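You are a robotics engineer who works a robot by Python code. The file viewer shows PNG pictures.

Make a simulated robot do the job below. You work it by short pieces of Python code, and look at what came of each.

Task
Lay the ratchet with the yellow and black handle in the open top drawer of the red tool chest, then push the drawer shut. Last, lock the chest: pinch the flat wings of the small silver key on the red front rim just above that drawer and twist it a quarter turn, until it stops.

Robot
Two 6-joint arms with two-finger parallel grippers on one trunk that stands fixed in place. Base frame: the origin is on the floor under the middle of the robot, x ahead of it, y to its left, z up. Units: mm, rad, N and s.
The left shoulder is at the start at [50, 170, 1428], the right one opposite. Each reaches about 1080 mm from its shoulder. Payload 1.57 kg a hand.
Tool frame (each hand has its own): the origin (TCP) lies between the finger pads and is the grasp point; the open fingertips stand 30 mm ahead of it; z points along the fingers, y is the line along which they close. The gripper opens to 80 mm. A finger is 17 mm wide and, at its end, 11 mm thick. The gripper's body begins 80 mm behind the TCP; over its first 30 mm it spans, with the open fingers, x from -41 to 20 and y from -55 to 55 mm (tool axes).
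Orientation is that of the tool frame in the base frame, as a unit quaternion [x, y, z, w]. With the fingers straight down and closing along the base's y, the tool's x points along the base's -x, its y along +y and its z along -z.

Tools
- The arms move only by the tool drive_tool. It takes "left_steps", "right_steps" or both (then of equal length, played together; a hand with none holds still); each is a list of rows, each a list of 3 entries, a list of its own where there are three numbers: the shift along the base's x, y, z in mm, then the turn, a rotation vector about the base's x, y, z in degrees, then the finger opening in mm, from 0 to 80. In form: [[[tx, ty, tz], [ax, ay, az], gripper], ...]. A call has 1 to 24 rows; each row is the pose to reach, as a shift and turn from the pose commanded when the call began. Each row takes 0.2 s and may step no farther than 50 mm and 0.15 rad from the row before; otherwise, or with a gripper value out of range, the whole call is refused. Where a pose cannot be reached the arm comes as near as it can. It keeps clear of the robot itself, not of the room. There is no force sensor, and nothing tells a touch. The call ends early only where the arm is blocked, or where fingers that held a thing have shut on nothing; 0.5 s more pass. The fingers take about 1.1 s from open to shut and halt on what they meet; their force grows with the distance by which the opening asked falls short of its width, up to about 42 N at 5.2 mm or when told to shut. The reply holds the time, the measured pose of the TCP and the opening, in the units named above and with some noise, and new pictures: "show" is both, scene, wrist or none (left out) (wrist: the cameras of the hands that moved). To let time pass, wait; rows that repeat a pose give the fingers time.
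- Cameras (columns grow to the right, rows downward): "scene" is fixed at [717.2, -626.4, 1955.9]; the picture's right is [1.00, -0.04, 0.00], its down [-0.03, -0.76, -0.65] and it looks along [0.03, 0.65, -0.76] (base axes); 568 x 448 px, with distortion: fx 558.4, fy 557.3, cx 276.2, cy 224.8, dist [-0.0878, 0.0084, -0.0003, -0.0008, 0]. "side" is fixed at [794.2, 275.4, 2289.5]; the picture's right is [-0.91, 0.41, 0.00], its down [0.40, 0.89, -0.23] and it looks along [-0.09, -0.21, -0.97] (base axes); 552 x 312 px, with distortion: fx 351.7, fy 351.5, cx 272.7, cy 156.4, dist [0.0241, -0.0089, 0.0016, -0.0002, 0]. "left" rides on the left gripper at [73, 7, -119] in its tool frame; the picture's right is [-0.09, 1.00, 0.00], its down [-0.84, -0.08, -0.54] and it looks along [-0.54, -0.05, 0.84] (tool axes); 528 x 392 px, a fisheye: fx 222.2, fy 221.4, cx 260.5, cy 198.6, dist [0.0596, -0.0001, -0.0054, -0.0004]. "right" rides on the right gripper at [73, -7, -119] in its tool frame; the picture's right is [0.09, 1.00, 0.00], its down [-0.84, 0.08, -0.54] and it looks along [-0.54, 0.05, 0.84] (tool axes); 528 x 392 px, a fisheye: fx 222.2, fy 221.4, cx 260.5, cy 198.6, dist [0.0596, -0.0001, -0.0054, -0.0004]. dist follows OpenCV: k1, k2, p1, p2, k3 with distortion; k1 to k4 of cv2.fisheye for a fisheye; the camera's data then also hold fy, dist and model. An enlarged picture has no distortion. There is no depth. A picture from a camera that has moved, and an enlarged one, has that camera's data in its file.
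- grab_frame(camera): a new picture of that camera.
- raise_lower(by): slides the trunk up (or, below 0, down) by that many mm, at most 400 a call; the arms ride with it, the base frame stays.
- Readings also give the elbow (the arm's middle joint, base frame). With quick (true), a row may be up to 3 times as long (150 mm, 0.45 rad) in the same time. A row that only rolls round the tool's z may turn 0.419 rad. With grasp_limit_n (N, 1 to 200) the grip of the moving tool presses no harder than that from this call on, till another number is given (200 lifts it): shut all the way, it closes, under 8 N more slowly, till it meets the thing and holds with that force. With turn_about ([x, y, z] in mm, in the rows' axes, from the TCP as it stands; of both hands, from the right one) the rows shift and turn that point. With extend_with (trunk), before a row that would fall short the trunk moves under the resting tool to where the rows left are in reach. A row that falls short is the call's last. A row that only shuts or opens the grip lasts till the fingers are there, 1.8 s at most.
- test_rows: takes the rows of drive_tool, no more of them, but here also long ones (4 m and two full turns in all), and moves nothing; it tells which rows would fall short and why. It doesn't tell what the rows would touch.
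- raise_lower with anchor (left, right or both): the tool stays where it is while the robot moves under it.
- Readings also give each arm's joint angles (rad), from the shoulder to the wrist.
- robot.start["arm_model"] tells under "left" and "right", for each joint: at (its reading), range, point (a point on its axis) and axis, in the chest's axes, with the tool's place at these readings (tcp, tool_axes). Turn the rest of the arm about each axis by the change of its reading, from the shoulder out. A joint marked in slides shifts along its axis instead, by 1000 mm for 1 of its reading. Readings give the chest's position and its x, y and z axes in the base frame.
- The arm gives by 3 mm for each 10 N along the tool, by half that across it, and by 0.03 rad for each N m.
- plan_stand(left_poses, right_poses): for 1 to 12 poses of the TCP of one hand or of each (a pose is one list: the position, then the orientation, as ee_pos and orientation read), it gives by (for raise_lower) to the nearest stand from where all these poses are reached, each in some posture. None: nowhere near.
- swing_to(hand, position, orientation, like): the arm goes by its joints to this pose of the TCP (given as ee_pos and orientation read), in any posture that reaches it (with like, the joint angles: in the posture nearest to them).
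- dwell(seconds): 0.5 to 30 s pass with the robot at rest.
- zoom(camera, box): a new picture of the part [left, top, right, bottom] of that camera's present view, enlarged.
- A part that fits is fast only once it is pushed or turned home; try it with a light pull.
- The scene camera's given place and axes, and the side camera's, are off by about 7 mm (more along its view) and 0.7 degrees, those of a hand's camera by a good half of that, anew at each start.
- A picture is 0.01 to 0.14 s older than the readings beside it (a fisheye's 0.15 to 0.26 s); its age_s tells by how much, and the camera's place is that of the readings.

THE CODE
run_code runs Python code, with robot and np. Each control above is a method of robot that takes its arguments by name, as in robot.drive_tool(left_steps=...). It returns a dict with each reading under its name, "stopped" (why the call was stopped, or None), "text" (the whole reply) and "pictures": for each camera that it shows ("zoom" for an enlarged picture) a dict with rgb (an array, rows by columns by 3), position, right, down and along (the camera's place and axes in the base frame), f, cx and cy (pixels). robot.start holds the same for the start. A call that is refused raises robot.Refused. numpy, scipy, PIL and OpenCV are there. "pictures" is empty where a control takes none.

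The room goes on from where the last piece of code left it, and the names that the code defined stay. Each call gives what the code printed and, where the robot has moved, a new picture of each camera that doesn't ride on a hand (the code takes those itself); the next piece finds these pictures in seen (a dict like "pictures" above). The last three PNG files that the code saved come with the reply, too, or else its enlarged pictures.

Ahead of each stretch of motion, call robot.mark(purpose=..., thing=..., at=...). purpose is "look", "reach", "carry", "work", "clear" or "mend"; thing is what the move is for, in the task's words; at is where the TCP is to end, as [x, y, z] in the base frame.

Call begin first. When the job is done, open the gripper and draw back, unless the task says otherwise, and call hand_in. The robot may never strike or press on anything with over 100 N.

Request:
begin()

```text
The code runs in /workdir/runs/start0.
time: 0.0
left_ee_pos: [502.4, 486.8, 1207.3]
left_orientation: [0.001, 1.0, 0.001, 0.001]
left_opening: 80.3
left_joint angles: [0.611, 0.0, 0.077, 0.077, 0.0, -1.571, -0.611]
left_elbow: [419.5, 428.6, 1428.3]
right_ee_pos: [636.0, -410.8, 1208.0]
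right_orientation: [0.0, 1.0, 0.0, 0.0]
right_opening: 80.2
right_joint angles: [0.391, 0.0, 0.108, 0.124, 0.0, -1.571, -0.391]
right_elbow: [543.6, -371.5, 1429.8]
trunk travel left (down, up): [-933.0, 37.0]
chest position: [1.4, -1.1, 1427.2]
chest axes: [[1.0, 0.0, -0.0004], [0.0, 1.0, -0.0001], [0.0004, 0.0001, 1.0]]
at 0 s; pictures: scene, side
```

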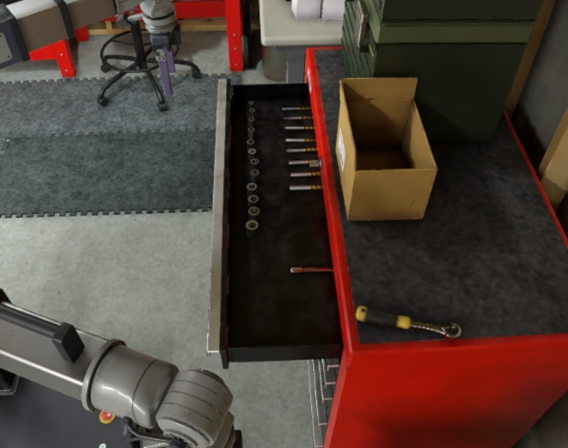

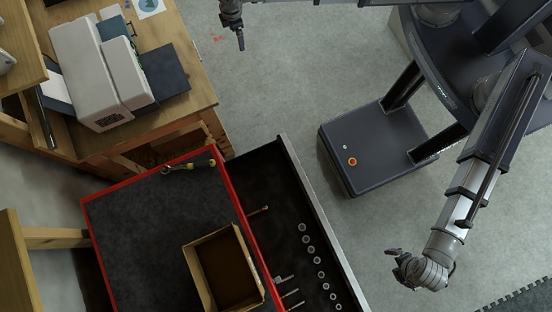

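```python
import json, cv2
from PIL import Image
print(robot.start.keys())
for k,v in robot.start.items():
    if k not in('pictures','text'): print(k, v)
for c,p in robot.start['pictures'].items():
    print(c,{k:v for k,v in p.items() if k!='rgb'})
z1=robot.zoom(camera='scene',box=[340,285,480,365])
z2=robot.zoom(camera='scene',box=[280,135,350,190])
z3=robot.zoom(camera='side',box=[145,135,235,195])
for z in (z1,z2,z3):
    print(z['text']); p=z['pictures']['zoom']; print(p['rgb'].shape,{k:v for k,v in p.items() if k!='rgb'})
```

```text
dict_keys(['stopped', 'text', 'time', 'left_ee_pos', 'left_orientation', 'left_opening', 'left_joint angles', 'left_elbow', 'right_ee_pos', 'right_orientation', 'right_opening', 'right_joint angles', 'right_elbow', 'trunk travel left (down, up)', 'chest position', 'chest axes', 'pictures', 'arm_model'])
stopped None
time 0.0
left_ee_pos [502.4, 486.8, 1207.3]
left_orientation [0.001, 1.0, 0.001, 0.001]
left_opening 80.3
left_joint angles [0.611, 0.0, 0.077, 0.077, 0.0, -1.571, -0.611]
left_elbow [419.5, 428.6, 1428.3]
right_ee_pos [636.0, -410.8, 1208.0]
right_orientation [0.0, 1.0, 0.0, 0.0]
right_opening 80.2
right_joint angles [0.391, 0.0, 0.108, 0.124, 0.0, -1.571, -0.391]
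right_elbow [543.6, -371.5, 1429.8]
trunk travel left (down, up) [-933.0, 37.0]
chest position [1.4, -1.1, 1427.2]
chest axes [[1.0, 0.0, -0.0004], [0.0, 1.0, -0.0001], [0.0004, 0.0001, 1.0]]
arm_model {'left': {'at': [0.61087, 0.0, 0.07645, 0.07645, 0.00017, -1.57097, -0.61034], 'range': [[-1.8675, 1.8675], [0.0, 0.0], [0.0, 0.24435], [0.0, 0.24435], [-2.86234, 2.86234], [-2.00713, 2.00713], [-3.00197, 3.00197]], 'point': [[49.5, 169.9, -109.3], [49.5, 169.9, 0.7], [341.4, 374.3, 0.8], [420.4, 429.6, 0.9], [420.4, 429.6, 0.9], [502.3, 486.9, 0.9], [502.4, 486.9, -64.1]], 'axis': [[-0.0004, -0.0001, 1.0], [0.0, 0.0, 0.0], [0.8192, 0.5736, 0.0004], [0.8192, 0.5736, 0.0004], [-0.8192, -0.5736, -0.0004], [0.5736, -0.8192, 0.0003], [-0.0004, 0.0001, 1.0]], 'slides': [False, False, True, True, False, False, False], 'tcp': [502.4, 486.9, -219.1], 'tool_axes': [[-1.0, -0.0005, -0.0004], [-0.0005, 1.0, -0.0001], [0.0004, -0.0001, -1.0]]}, 'right': {'at': [0.39148, 0.0, 0.10856, 0.12479, 0.0, -1.5708, -0.39148], 'range': [[-1.8675, 1.8675], [0.0, 0.0], [0.0, 0.24435], [0.0, 0.24435], [-2.86234, 2.86234], [-2.00713, 2.00713], [-3.00197, 3.00197]], 'point': [[49.5, -170.1, -109.3], [49.5, -170.1, 0.7], [408.7, -318.4, 0.8], [542.5, -373.6, 0.8], [542.5, -373.6, 0.8], [634.9, -411.8, 0.9], [635.0, -411.8, -64.1]], 'axis': [[0.0004, 0.0001, -1.0], [0.0, 0.0, 0.0], [0.9244, -0.3815, 0.0003], [0.9244, -0.3815, 0.0003], [0.9244, -0.3815, 0.0003], [-0.3815, -0.9244, -0.0001], [0.0003, 0.0, -1.0]], 'slides': [False, False, True, True, False, False, False], 'tcp': [635.0, -411.8, -219.1], 'tool_axes': [[-1.0, 0.0, -0.0003], [-0.0001, 1.0, 0.0], [0.0003, 0.0, -1.0]]}}
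scene {'position': array([ 717.2, -626.4, 1955.9]), 'right': array([ 0.9992, -0.0407,  0.    ]), 'down': array([-0.0308, -0.7562, -0.6536]), 'along': array([ 0.0266,  0.6531, -0.7568]), 'f': 558.4, 'cx': 276.2, 'cy': 224.8, 'fy': 557.3, 'dist': array([-0.0878,  0.0084, -0.0003, -0.0008,  0.    ]), 'model': 'radial', 'age_s': 0.045}
right {'position': array([ 560.7, -418.5, 1324.8]), 'right': array([-0.0922,  0.9957,  0.0013]), 'down': array([0.8372, 0.0769, 0.5415]), 'along': array([ 0.5391,  0.051 , -0.8407]), 'f': 222.2, 'cx': 260.5, 'cy': 198.6, 'fy': 221.4, 'dist': array([ 0.0596, -0.0001, -0.0054, -0.0004]), 'model': 'fisheye', 'age_s': 0.197}
left {'position': array([ 429.6,  494.4, 1325.5]), 'right': array([ 9.060e-02,  9.959e-01, -3.000e-04]), 'down': array([ 0.8366, -0.0759,  0.5424]), 'along': array([ 0.5402, -0.0494, -0.8401]), 'f': 222.2, 'cx': 260.5, 'cy': 198.6, 'fy': 221.4, 'dist': array([ 0.0596, -0.0001, -0.0054, -0.0004]), 'model': 'fisheye', 'age_s': 0.228}
side {'position': array([ 794.2,  275.4, 2289.5]), 'right': array([-0.9128,  0.4083,  0.    ]), 'down': array([ 0.3974,  0.8884, -0.2298]), 'along': array([-0.0938, -0.2098, -0.9732]), 'f': 351.7, 'cx': 272.7, 'cy': 156.4, 'fy': 351.5, 'dist': array([ 0.0241, -0.0089,  0.0016, -0.0002,  0.    ]), 'model': 'radial', 'age_s': 0.018}
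3.95 times; it has an f, cx and cy of its own
(447, 568, 3) {'position': array([ 717.2, -626.4, 1955.9]), 'right': array([ 0.9992, -0.0407,  0.    ]), 'down': array([-0.0308, -0.7562, -0.6536]), 'along': array([ 0.0266,  0.6531, -0.7568]), 'f': 2206.8, 'cx': -253.0, 'cy': -179.0, 'age_s': 0.045}
8.05 times; it has an f, cx and cy of its own
(447, 568, 3) {'position': array([ 717.2, -626.4, 1955.9]), 'right': array([ 0.9992, -0.0407,  0.    ]), 'down': array([-0.0308, -0.7562, -0.6536]), 'along': array([ 0.0266,  0.6531, -0.7568]), 'f': 4494.6, 'cx': -29.5, 'cy': 727.2, 'age_s': 0.045}
5.24 times; it has an f, cx and cy of its own
(315, 552, 3) {'position': array([ 794.2,  275.4, 2289.5]), 'right': array([-0.9128,  0.4083,  0.    ]), 'down': array([ 0.3974,  0.8884, -0.2298]), 'along': array([-0.0938, -0.2098, -0.9732]), 'f': 1844.2, 'cx': 708.3, 'cy': 112.2, 'age_s': 0.018}
at 0 s; pictures: 002_zoom.png, 003_zoom.png, 004_zoom.png
```

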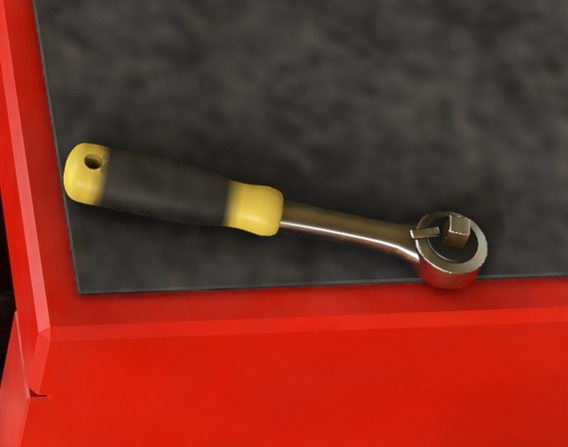

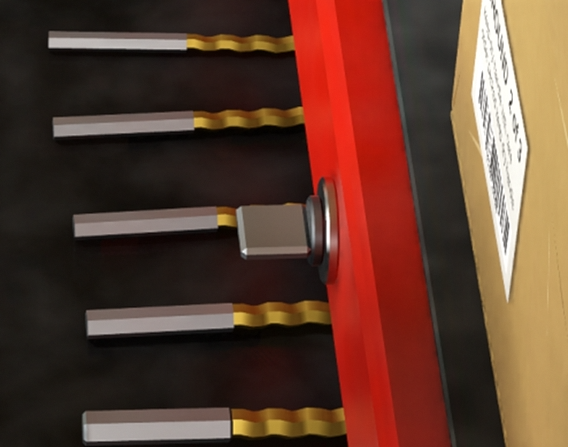

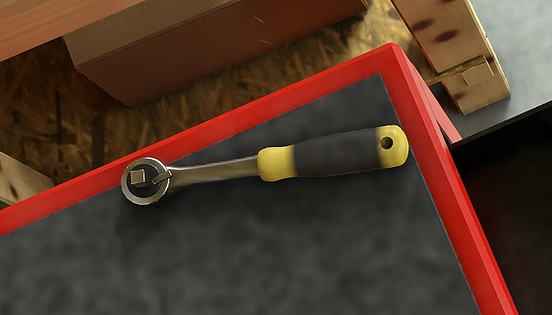

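```python
Z={'r_scene':z1['pictures']['zoom'],'k_scene':z2['pictures']['zoom'],'r_side':z3['pictures']['zoom']}
def save(p,name,s=1):
    im=Image.fromarray(p['rgb'] if isinstance(p,dict) else p)
    if s!=1: im=im.resize((int(im.width*s),int(im.height*s)),Image.LANCZOS)
    im.save(name)
z=robot.zoom(camera='side',box=[255,255,315,300]); Z['k_side']=z['pictures']['zoom']; save(Z['k_side'],'a.png',2)
save(robot.start['pictures']['right'],'b.png',2)
save(robot.start['pictures']['left'],'c.png',2)
```

```text
at 0 s; pictures: a.png, b.png, c.png
```

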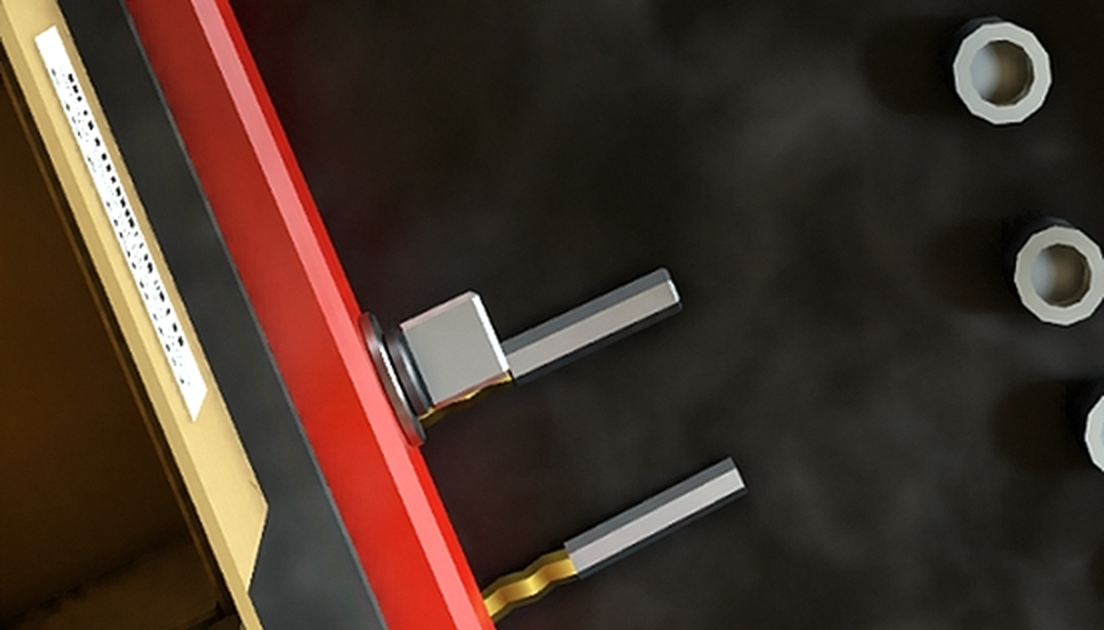

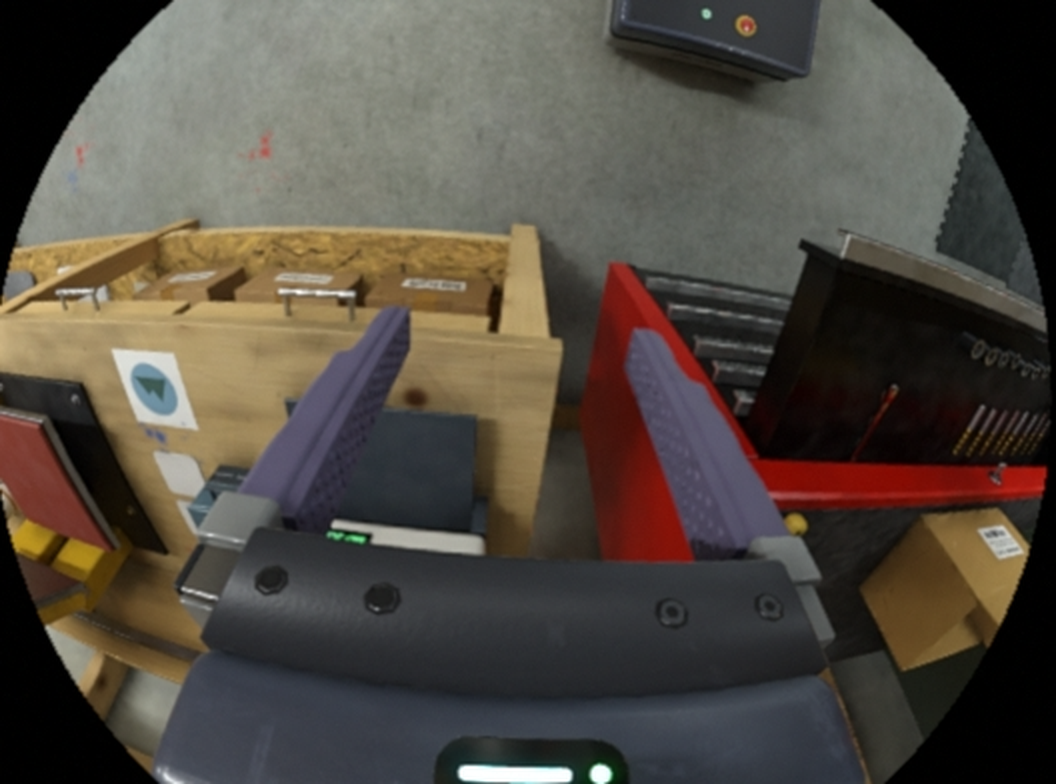

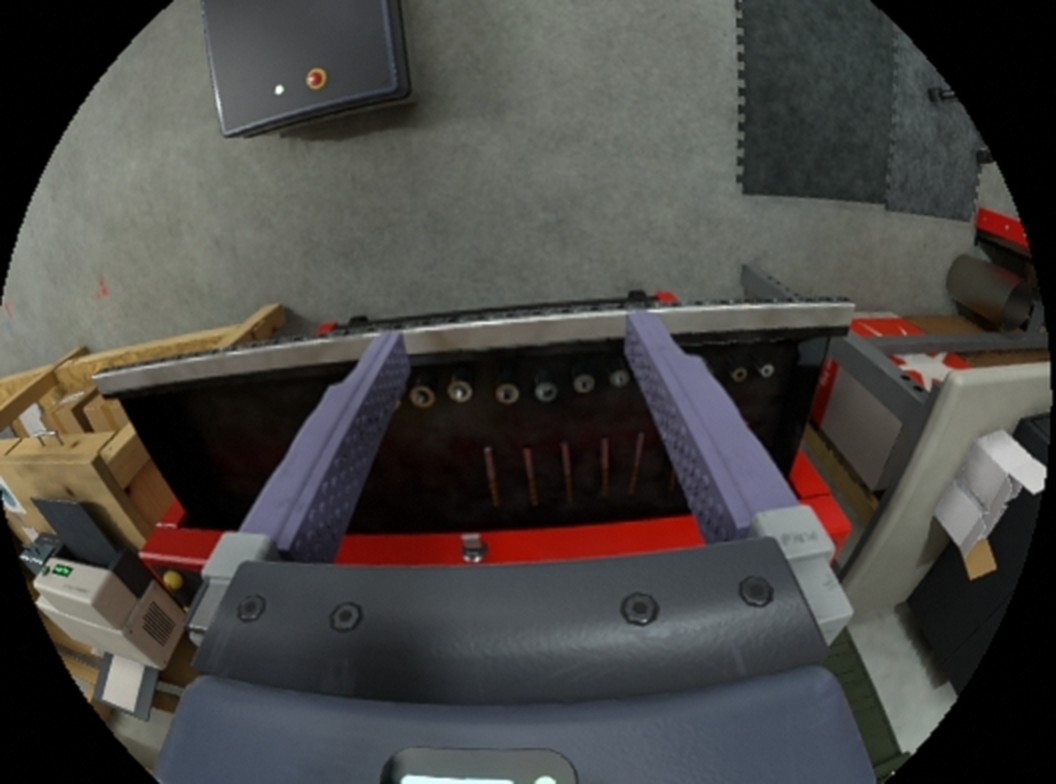

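```python
from scipy.spatial.transform import Rotation as R
np.set_printoptions(precision=3,suppress=True,linewidth=150)
def ray(p,u,v):
    f=p['f']; fy=p.get('fy',f)
    K=np.array([[f,0,p['cx']],[0,fy,p['cy']],[0,0,1.]])
    pt=np.array([[[u,v]]],float)
    m=p.get('model')
    if m=='fisheye': x,y=cv2.fisheye.undistortPoints(pt,K,np.array(p['dist'],float))[0,0]
    elif m=='radial': x,y=cv2.undistortPoints(pt,K,np.array(p['dist'],float))[0,0]
    else: x,y=(u-p['cx'])/f,(v-p['cy'])/fy
    d=x*np.array(p['right'])+y*np.array(p['down'])+np.array(p['along'])
    return np.array(p['position'],float),d/np.linalg.norm(d)
def proj(p,X):
    X=np.atleast_2d(np.array(X,float))-p['position']
    c=np.stack([X@p['right'],X@p['down'],X@p['along']],1)
    f=p['f']; fy=p.get('fy',f)
    K=np.array([[f,0,p['cx']],[0,fy,p['cy']],[0,0,1.]])
    m=p.get('model')
    if m=='fisheye': o=cv2.fisheye.projectPoints(c[None],np.zeros(3),np.zeros(3),K,np.array(p['dist'],float))[0][0]
    elif m=='radial': o=cv2.projectPoints(c,np.zeros(3),np.zeros(3),K,np.array(p['dist'],float))[0][:,0]
    else: o=np.stack([f*c[:,0]/c[:,2]+p['cx'],fy*c[:,1]/c[:,2]+p['cy']],1)
    return o
def tri(*obs):
    A=np.zeros((3,3));b=np.zeros(3);rs=[ray(*o) for o in obs]
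    for o,d in rs:
        M=np.eye(3)-np.outer(d,d);A+=M;b+=M@o
    X=np.linalg.solve(A,b)
    return X,[round(float(np.linalg.norm(np.cross(X-o,d))),1) for o,d in rs]
def onz(p,u,v,z):
    o,d=ray(p,u,v); return o+d*(z-o[2])/d[2]
def onx(p,u,v,x):
    o,d=ray(p,u,v); return o+d*(x-o[0])/d[0]
S=robot.start['pictures']
print('hole',tri((Z['r_scene'],93,161),(Z['r_side'],386,143)))
print('square top',tri((Z['r_scene'],459,223),(Z['r_side'],137.5,176)))
print('mat corner',tri((Z['r_scene'],78,293),(Z['r_side'],380,73)))
print('handle end neck',tri((Z['r_scene'],281,210),(Z['r_side'],259,165)))
print('key far tip',tri((Z['k_scene'],240,206),(Z['k_side'],508/2,372/2)))
print('key near tip',tri((Z['k_scene'],243,250),(Z['k_side'],474/2,294/2)))
print('key 3', tri((Z['k_scene'],275,228),(Z['k_side'],455/2,348/2),(S['left'],473/2,543/2),(S['right'],1001/2,469/2)))
for n,(c,b) in {'d1':('scene',[195,300,365,380]),'d2':('side',[210,120,320,190]),'d3':('scene',[205,40,345,120])}.items():
    Z[n]=robot.zoom(camera=c,box=b)['pictures']['zoom']; save(Z[n],n+'.png',2)
```

```text
hole (array([ 896.016,  -64.626, 1048.617]), [10.0, 10.0])
square top (array([1058.595, -110.894, 1057.773]), [10.2, 10.2])
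mat corner (array([ 883.394, -120.626, 1023.122]), [10.5, 10.5])
handle end neck (array([ 983.177,  -89.341, 1038.689]), [10.4, 10.4])
key far tip (array([833.462, 416.247, 995.251]), [10.9, 10.9])
key near tip (array([833.182, 396.156, 995.207]), [10.5, 10.5])
key 3 (array([843.285, 403.33 , 992.985]), [11.4, 11.6, 3.5, 3.3])
at 0 s; pictures: d1.png, d2.png, d3.png
```

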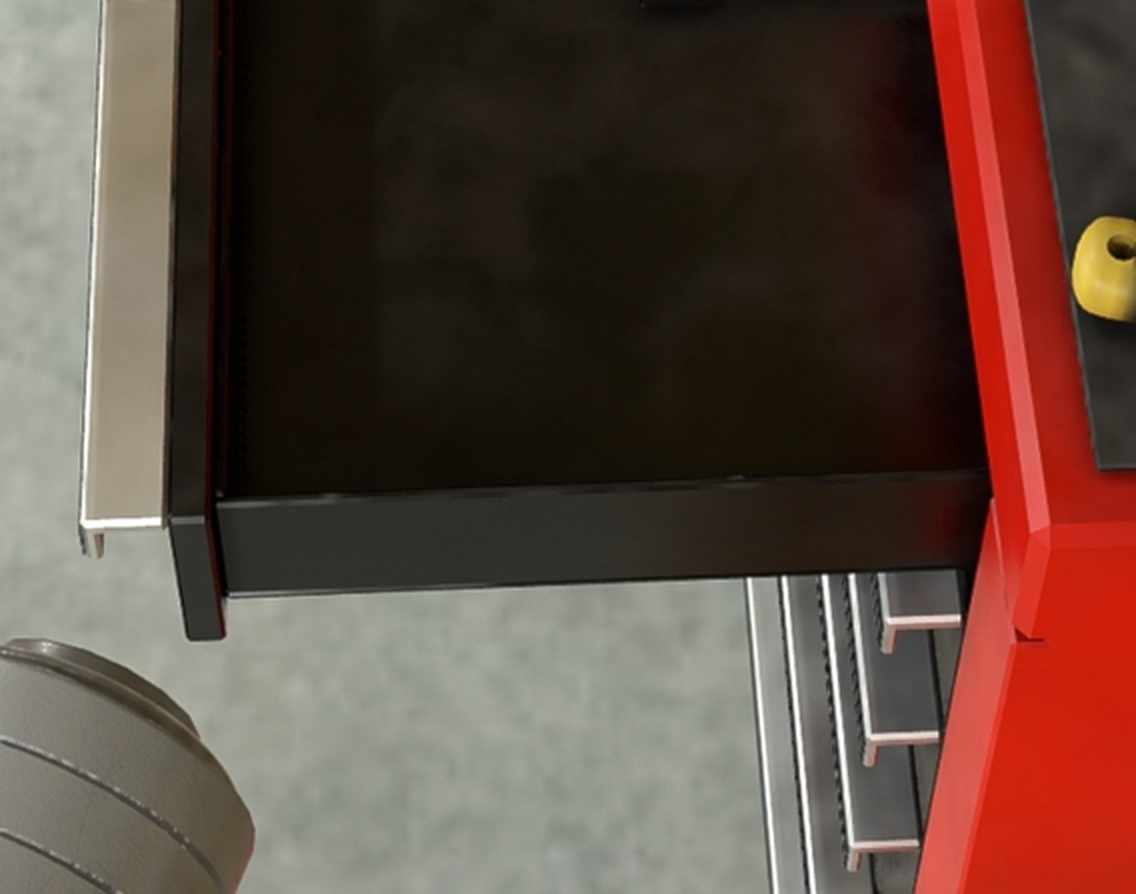

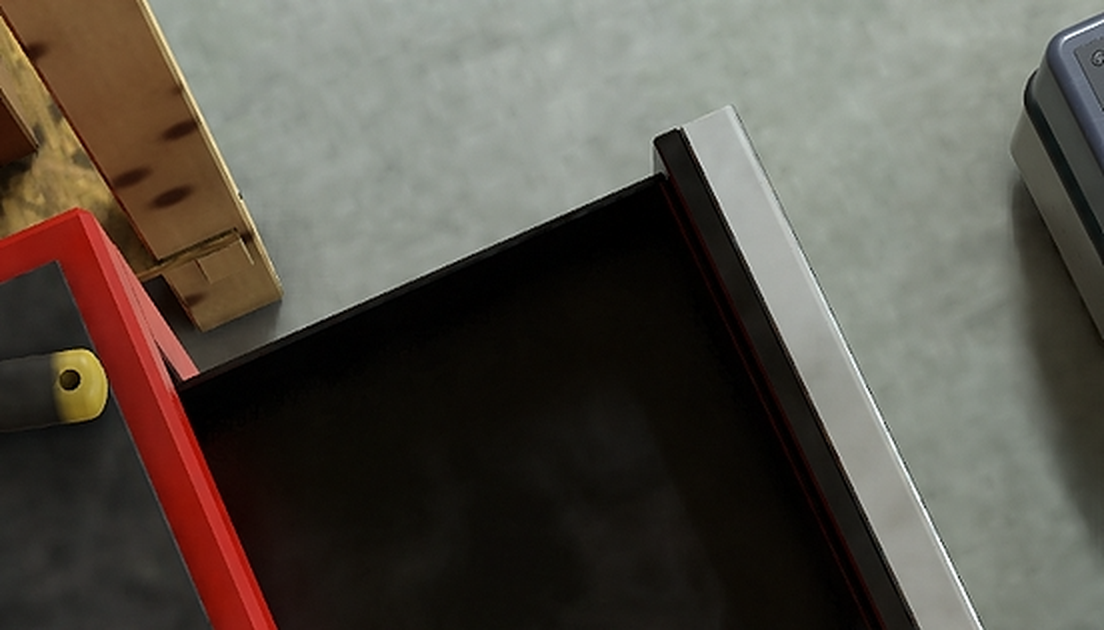

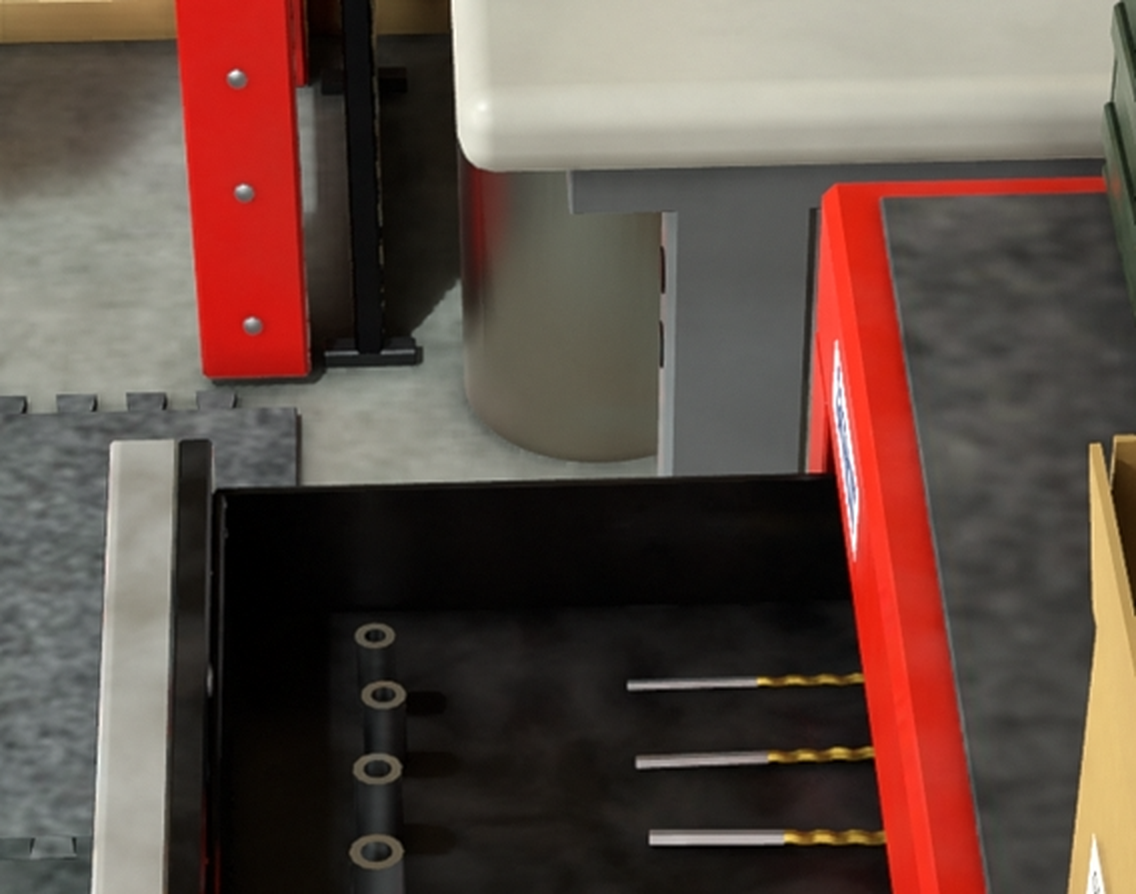

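```python
from PIL import ImageDraw
def overlay(p,pts,name,s=2,lines=None):
    im=Image.fromarray(p['rgb']).resize((p['rgb'].shape[1]*s,p['rgb'].shape[0]*s),Image.LANCZOS)
    d=ImageDraw.Draw(im)
    if len(pts):
        for i,(u,v) in enumerate(proj(p,pts)):
            u=(u+.5)*s-.5;v=(v+.5)*s-.5
            d.ellipse([u-3,v-3,u+3,v+3],outline=(0,255,0)); d.text((u+4,v+2),str(i),fill=(0,255,0))
    for L in lines or []:
        L=np.array(L,float); P=np.concatenate([np.linspace(L[i],L[i+1],12) for i in range(len(L)-1)])
        d.line([tuple(x) for x in (proj(p,P)+.5)*s-.5],fill=(0,255,255))
    im.save(name)
def toolpts(r,h,pts):
    return np.array(r[h+'_ee_pos'])+R.from_quat(r[h+'_orientation']).apply(np.array(pts,float))
tips=[[0,40,30],[0,-40,30],[0,40,0],[0,-40,0]]
for n,(c,b,h) in {'f1':('scene',[135,35,200,105],'left'),'f2':('side',[205,0,285,60],'right'),'f3':('side',[370,235,450,295],'left')}.items():
    Z[n]=robot.zoom(camera=c,box=b)['pictures']['zoom']; overlay(Z[n],toolpts(robot.start,h,tips),n+'.png')
```

```text
at 0 s; pictures: f1.png, f2.png, f3.png
```

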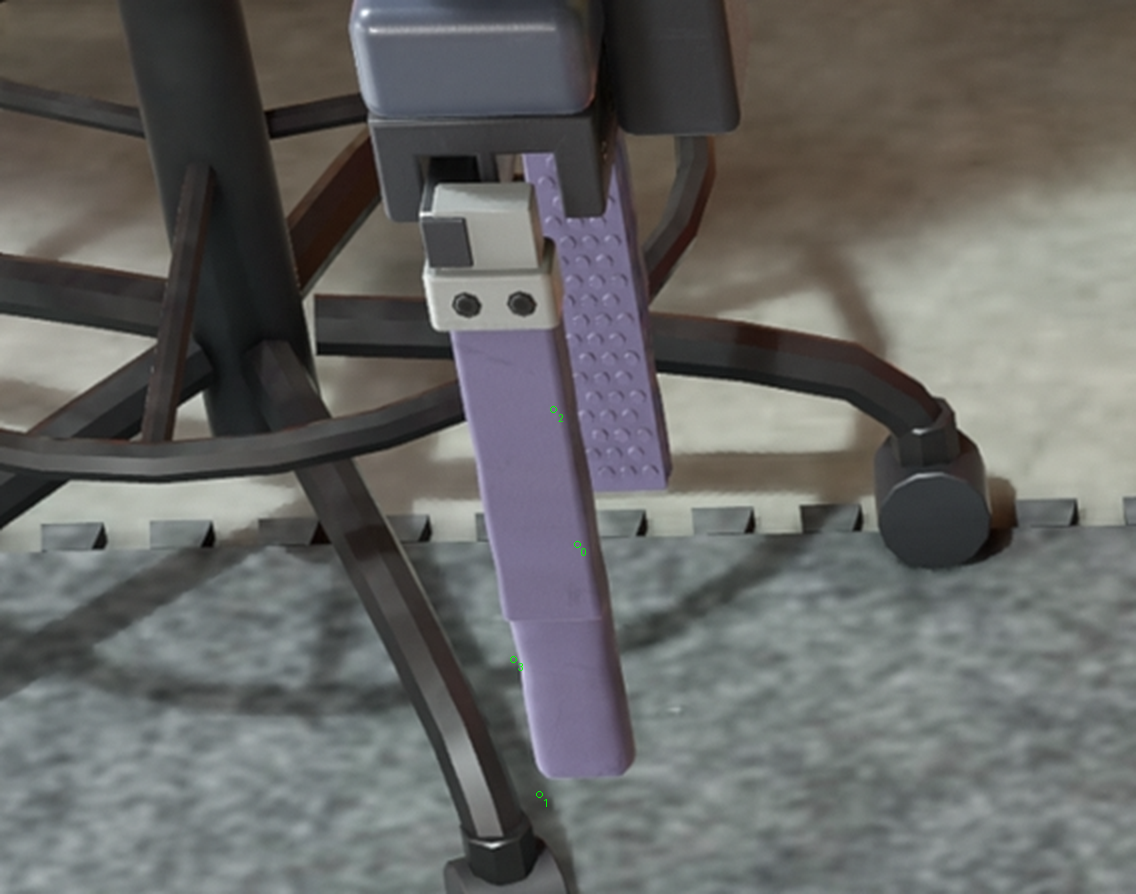

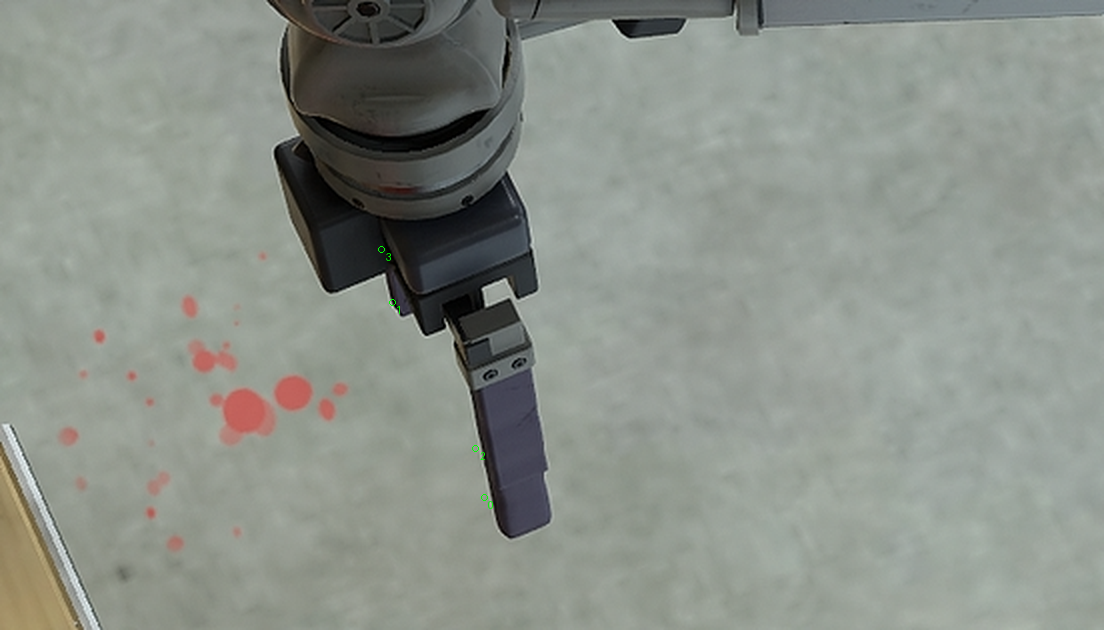

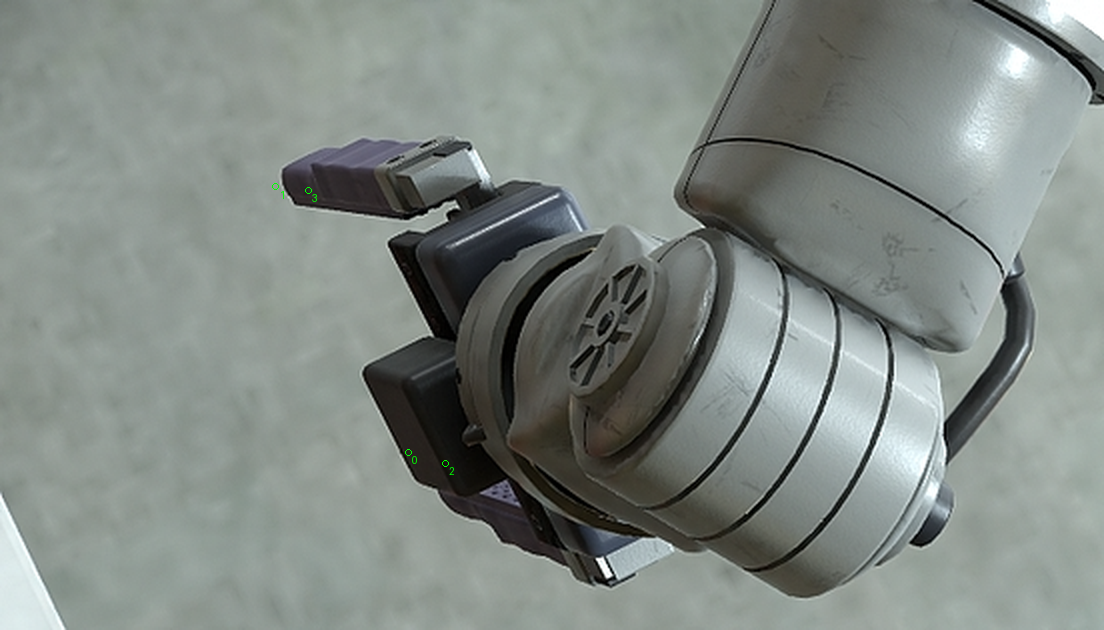

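```python
for n,(c,b) in {'L1':('left',[190,170,320,290]),'R1':('right',[360,100,528,290]),'L2':('left',[30,170,130,310])}.items():
    Z[n]=robot.zoom(camera=c,box=b)['pictures']['zoom']; save(Z[n],n+'.png',2); print({k:v for k,v in Z[n].items() if k!='rgb'})
```

```text
{'position': array([ 429.6,  494.4, 1325.5]), 'right': array([ 0.091,  0.996, -0.   ]), 'down': array([ 0.837, -0.076,  0.542]), 'along': array([ 0.54 , -0.049, -0.84 ]), 'f': 838.0, 'cx': 287.5, 'cy': 132.8, 'age_s': 0.228}
{'position': array([ 560.7, -418.5, 1324.8]), 'right': array([-0.092,  0.996,  0.001]), 'down': array([0.837, 0.077, 0.541]), 'along': array([ 0.539,  0.051, -0.841]), 'f': 123.1, 'cx': 263.8, 'cy': 263.8, 'age_s': 0.197}
{'position': array([ 429.6,  494.4, 1325.5]), 'right': array([ 0.091,  0.996, -0.   ]), 'down': array([ 0.837, -0.076,  0.542]), 'along': array([ 0.54 , -0.049, -0.84 ]), 'f': 498.3, 'cx': 853.1, 'cy': 104.1, 'age_s': 0.228}
at 0 s; pictures: L1.png, R1.png, L2.png
```

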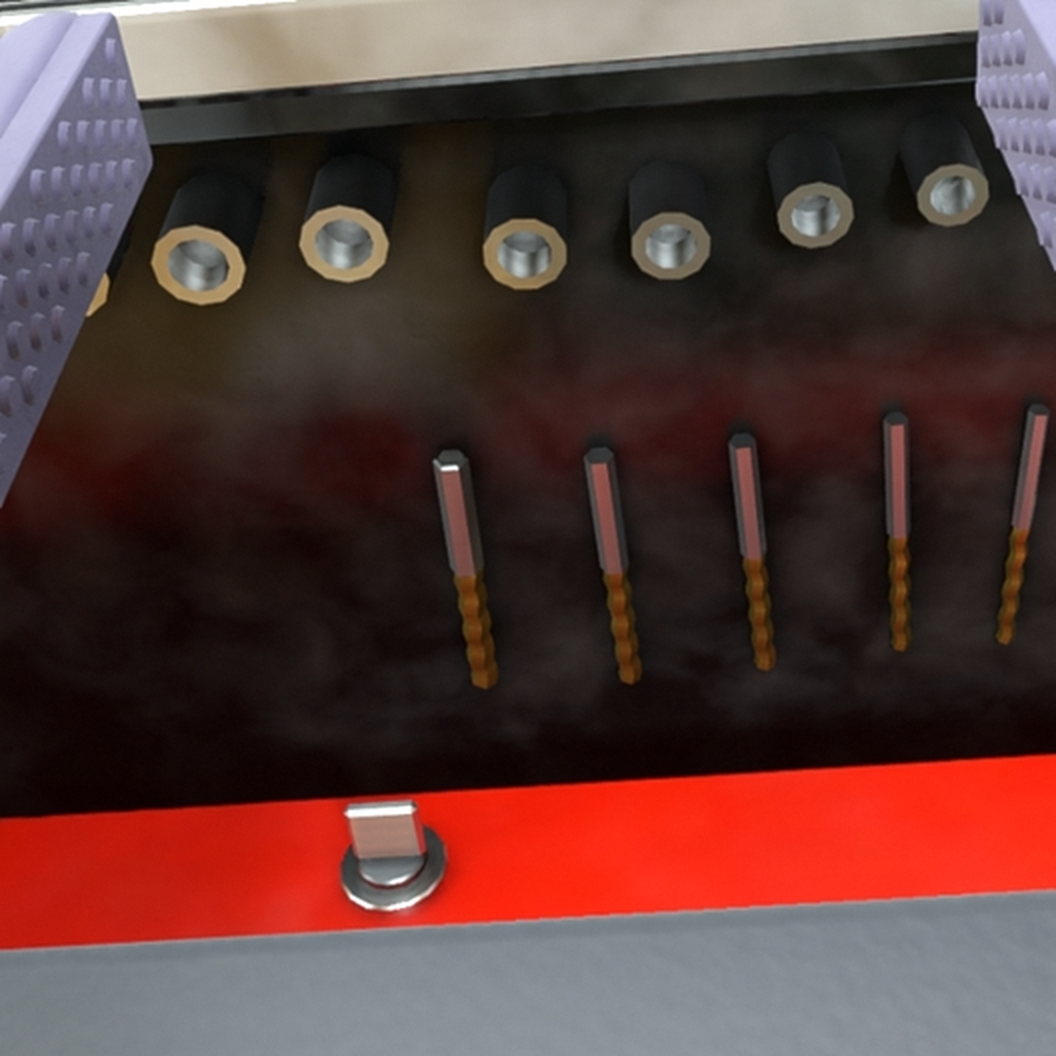

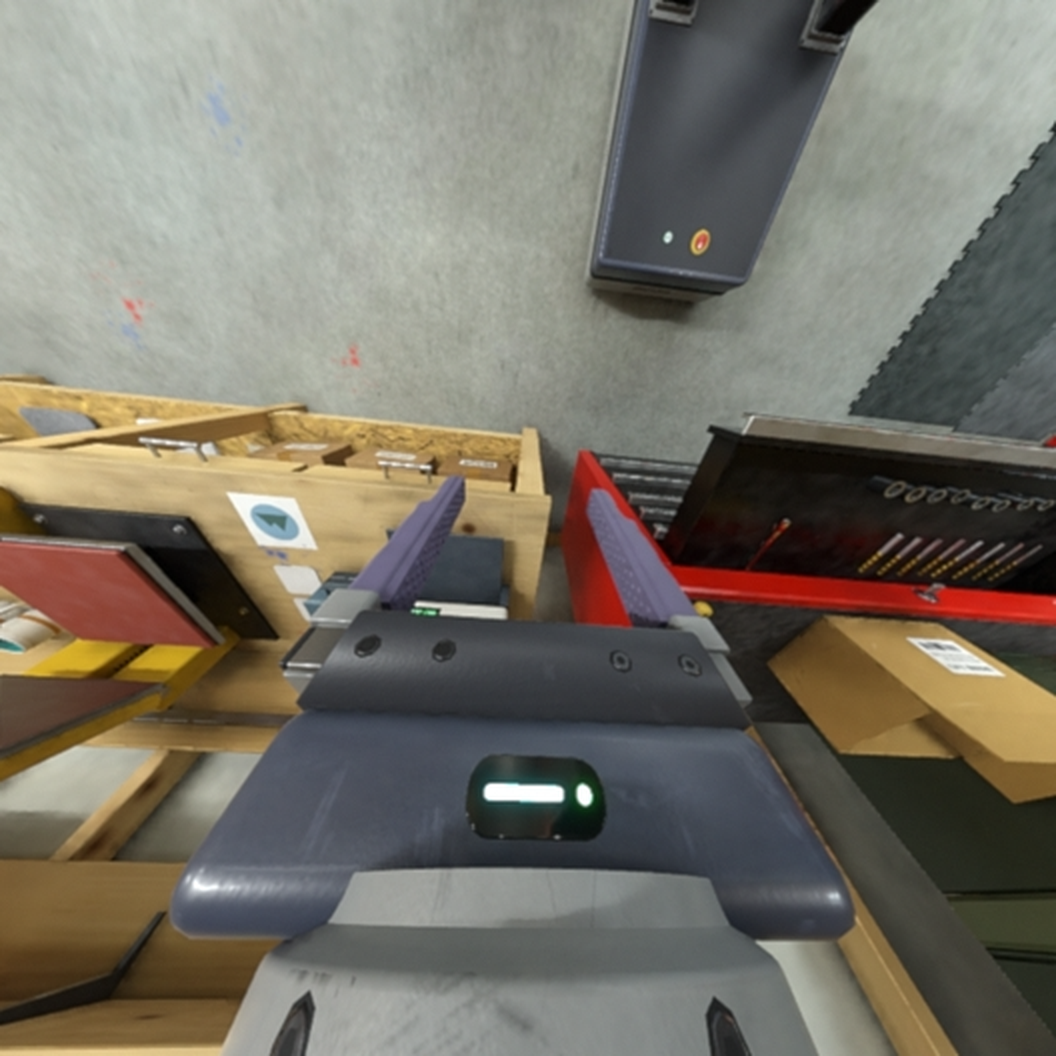

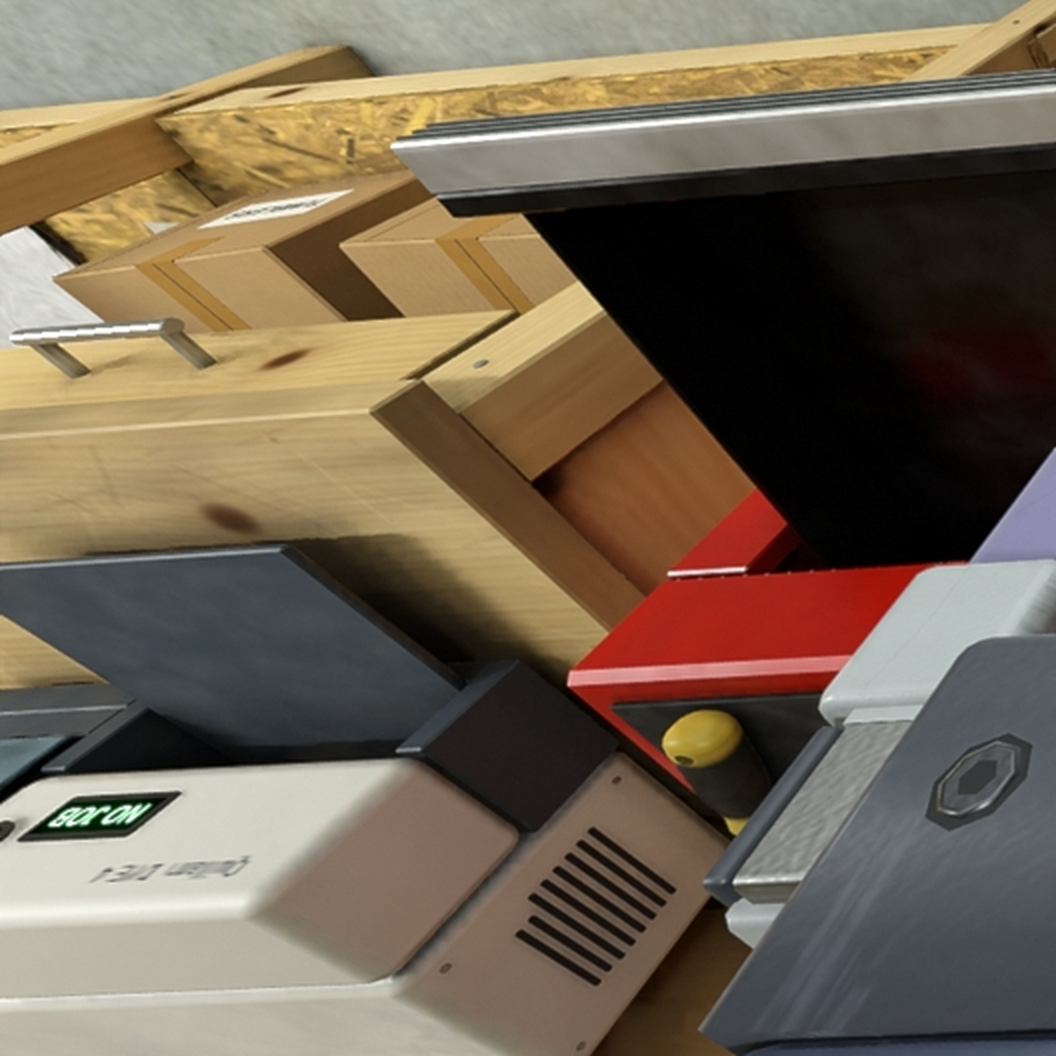

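```python
for n,(c,b) in {'s1':('scene',[225,140,335,240]),'s2':('side',[245,195,375,312]),'R2':('right',[365,105,465,275])}.items():
    Z[n]=robot.zoom(camera=c,box=b)['pictures']['zoom']; save(Z[n],n+'.png',2); print({k:v for k,v in Z[n].items() if k!='rgb'})
```

```text
{'position': array([ 717.2, -626.4, 1955.9]), 'right': array([ 0.999, -0.041,  0.   ]), 'down': array([-0.031, -0.756, -0.654]), 'along': array([ 0.027,  0.653, -0.757]), 'f': 2482.9, 'cx': 266.7, 'cy': 378.8, 'age_s': 0.045}
{'position': array([ 794.2,  275.4, 2289.5]), 'right': array([-0.913,  0.408,  0.   ]), 'down': array([ 0.397,  0.888, -0.23 ]), 'along': array([-0.094, -0.21 , -0.973]), 'f': 952.4, 'cx': 175.2, 'cy': -104.2, 'age_s': 0.018}
{'position': array([ 560.7, -418.5, 1324.8]), 'right': array([-0.092,  0.996,  0.001]), 'down': array([0.837, 0.077, 0.541]), 'along': array([ 0.539,  0.051, -0.841]), 'f': 489.1, 'cx': -178.8, 'cy': 294.0, 'age_s': 0.197}
at 0 s; pictures: s1.png, s2.png, R2.png
```

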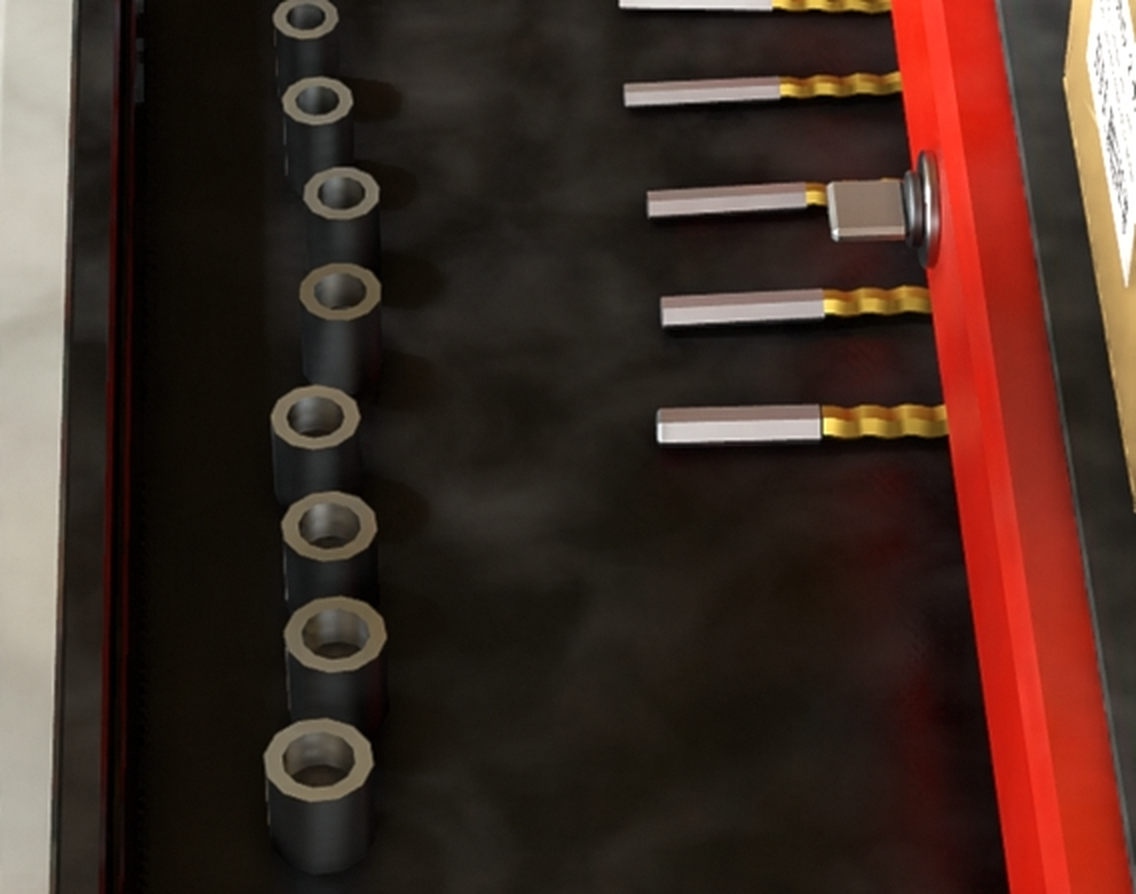

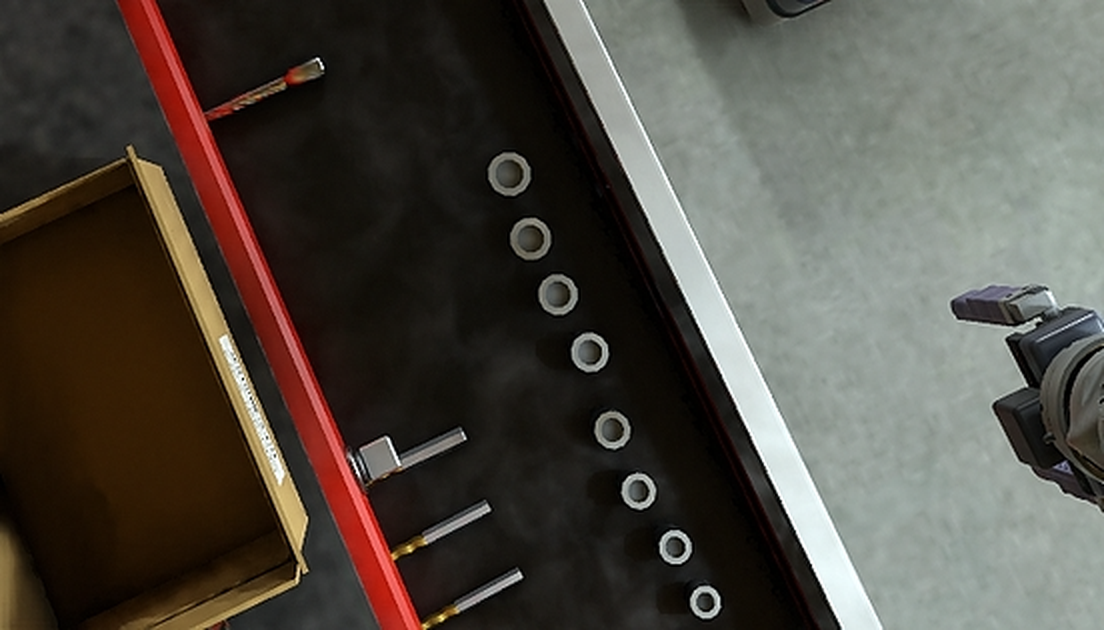

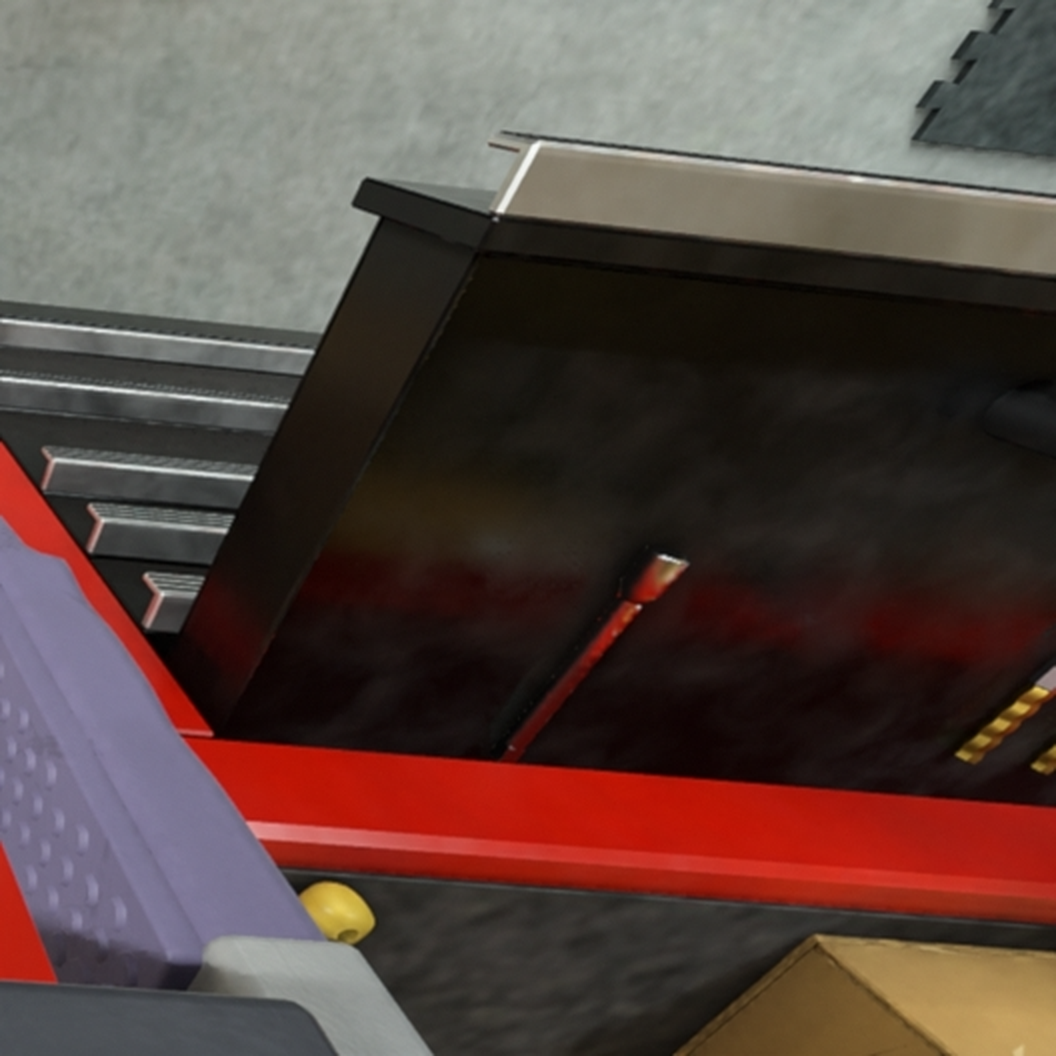

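```python
for n,(c,b) in {'s3':('side',[310,125,390,200]),'L3':('left',[110,10,200,90]),'L4':('left',[350,130,440,290])}.items():
    Z[n]=robot.zoom(camera=c,box=b)['pictures']['zoom']; save(Z[n],n+'.png',2); print({k:v for k,v in Z[n].items() if k!='rgb'})
```

```text
{'position': array([ 794.2,  275.4, 2289.5]), 'right': array([-0.913,  0.408,  0.   ]), 'down': array([ 0.397,  0.888, -0.23 ]), 'along': array([-0.094, -0.21 , -0.973]), 'f': 1475.0, 'cx': -47.6, 'cy': 131.6, 'age_s': 0.018}
{'position': array([ 429.6,  494.4, 1325.5]), 'right': array([ 0.091,  0.996, -0.   ]), 'down': array([ 0.837, -0.076,  0.542]), 'along': array([ 0.54 , -0.049, -0.84 ]), 'f': 688.2, 'cx': 723.5, 'cy': 897.6, 'age_s': 0.228}
{'position': array([ 429.6,  494.4, 1325.5]), 'right': array([ 0.091,  0.996, -0.   ]), 'down': array([ 0.837, -0.076,  0.542]), 'along': array([ 0.54 , -0.049, -0.84 ]), 'f': 566.0, 'cx': -154.2, 'cy': 222.5, 'age_s': 0.228}
at 0 s; pictures: s3.png, L3.png, L4.png
```

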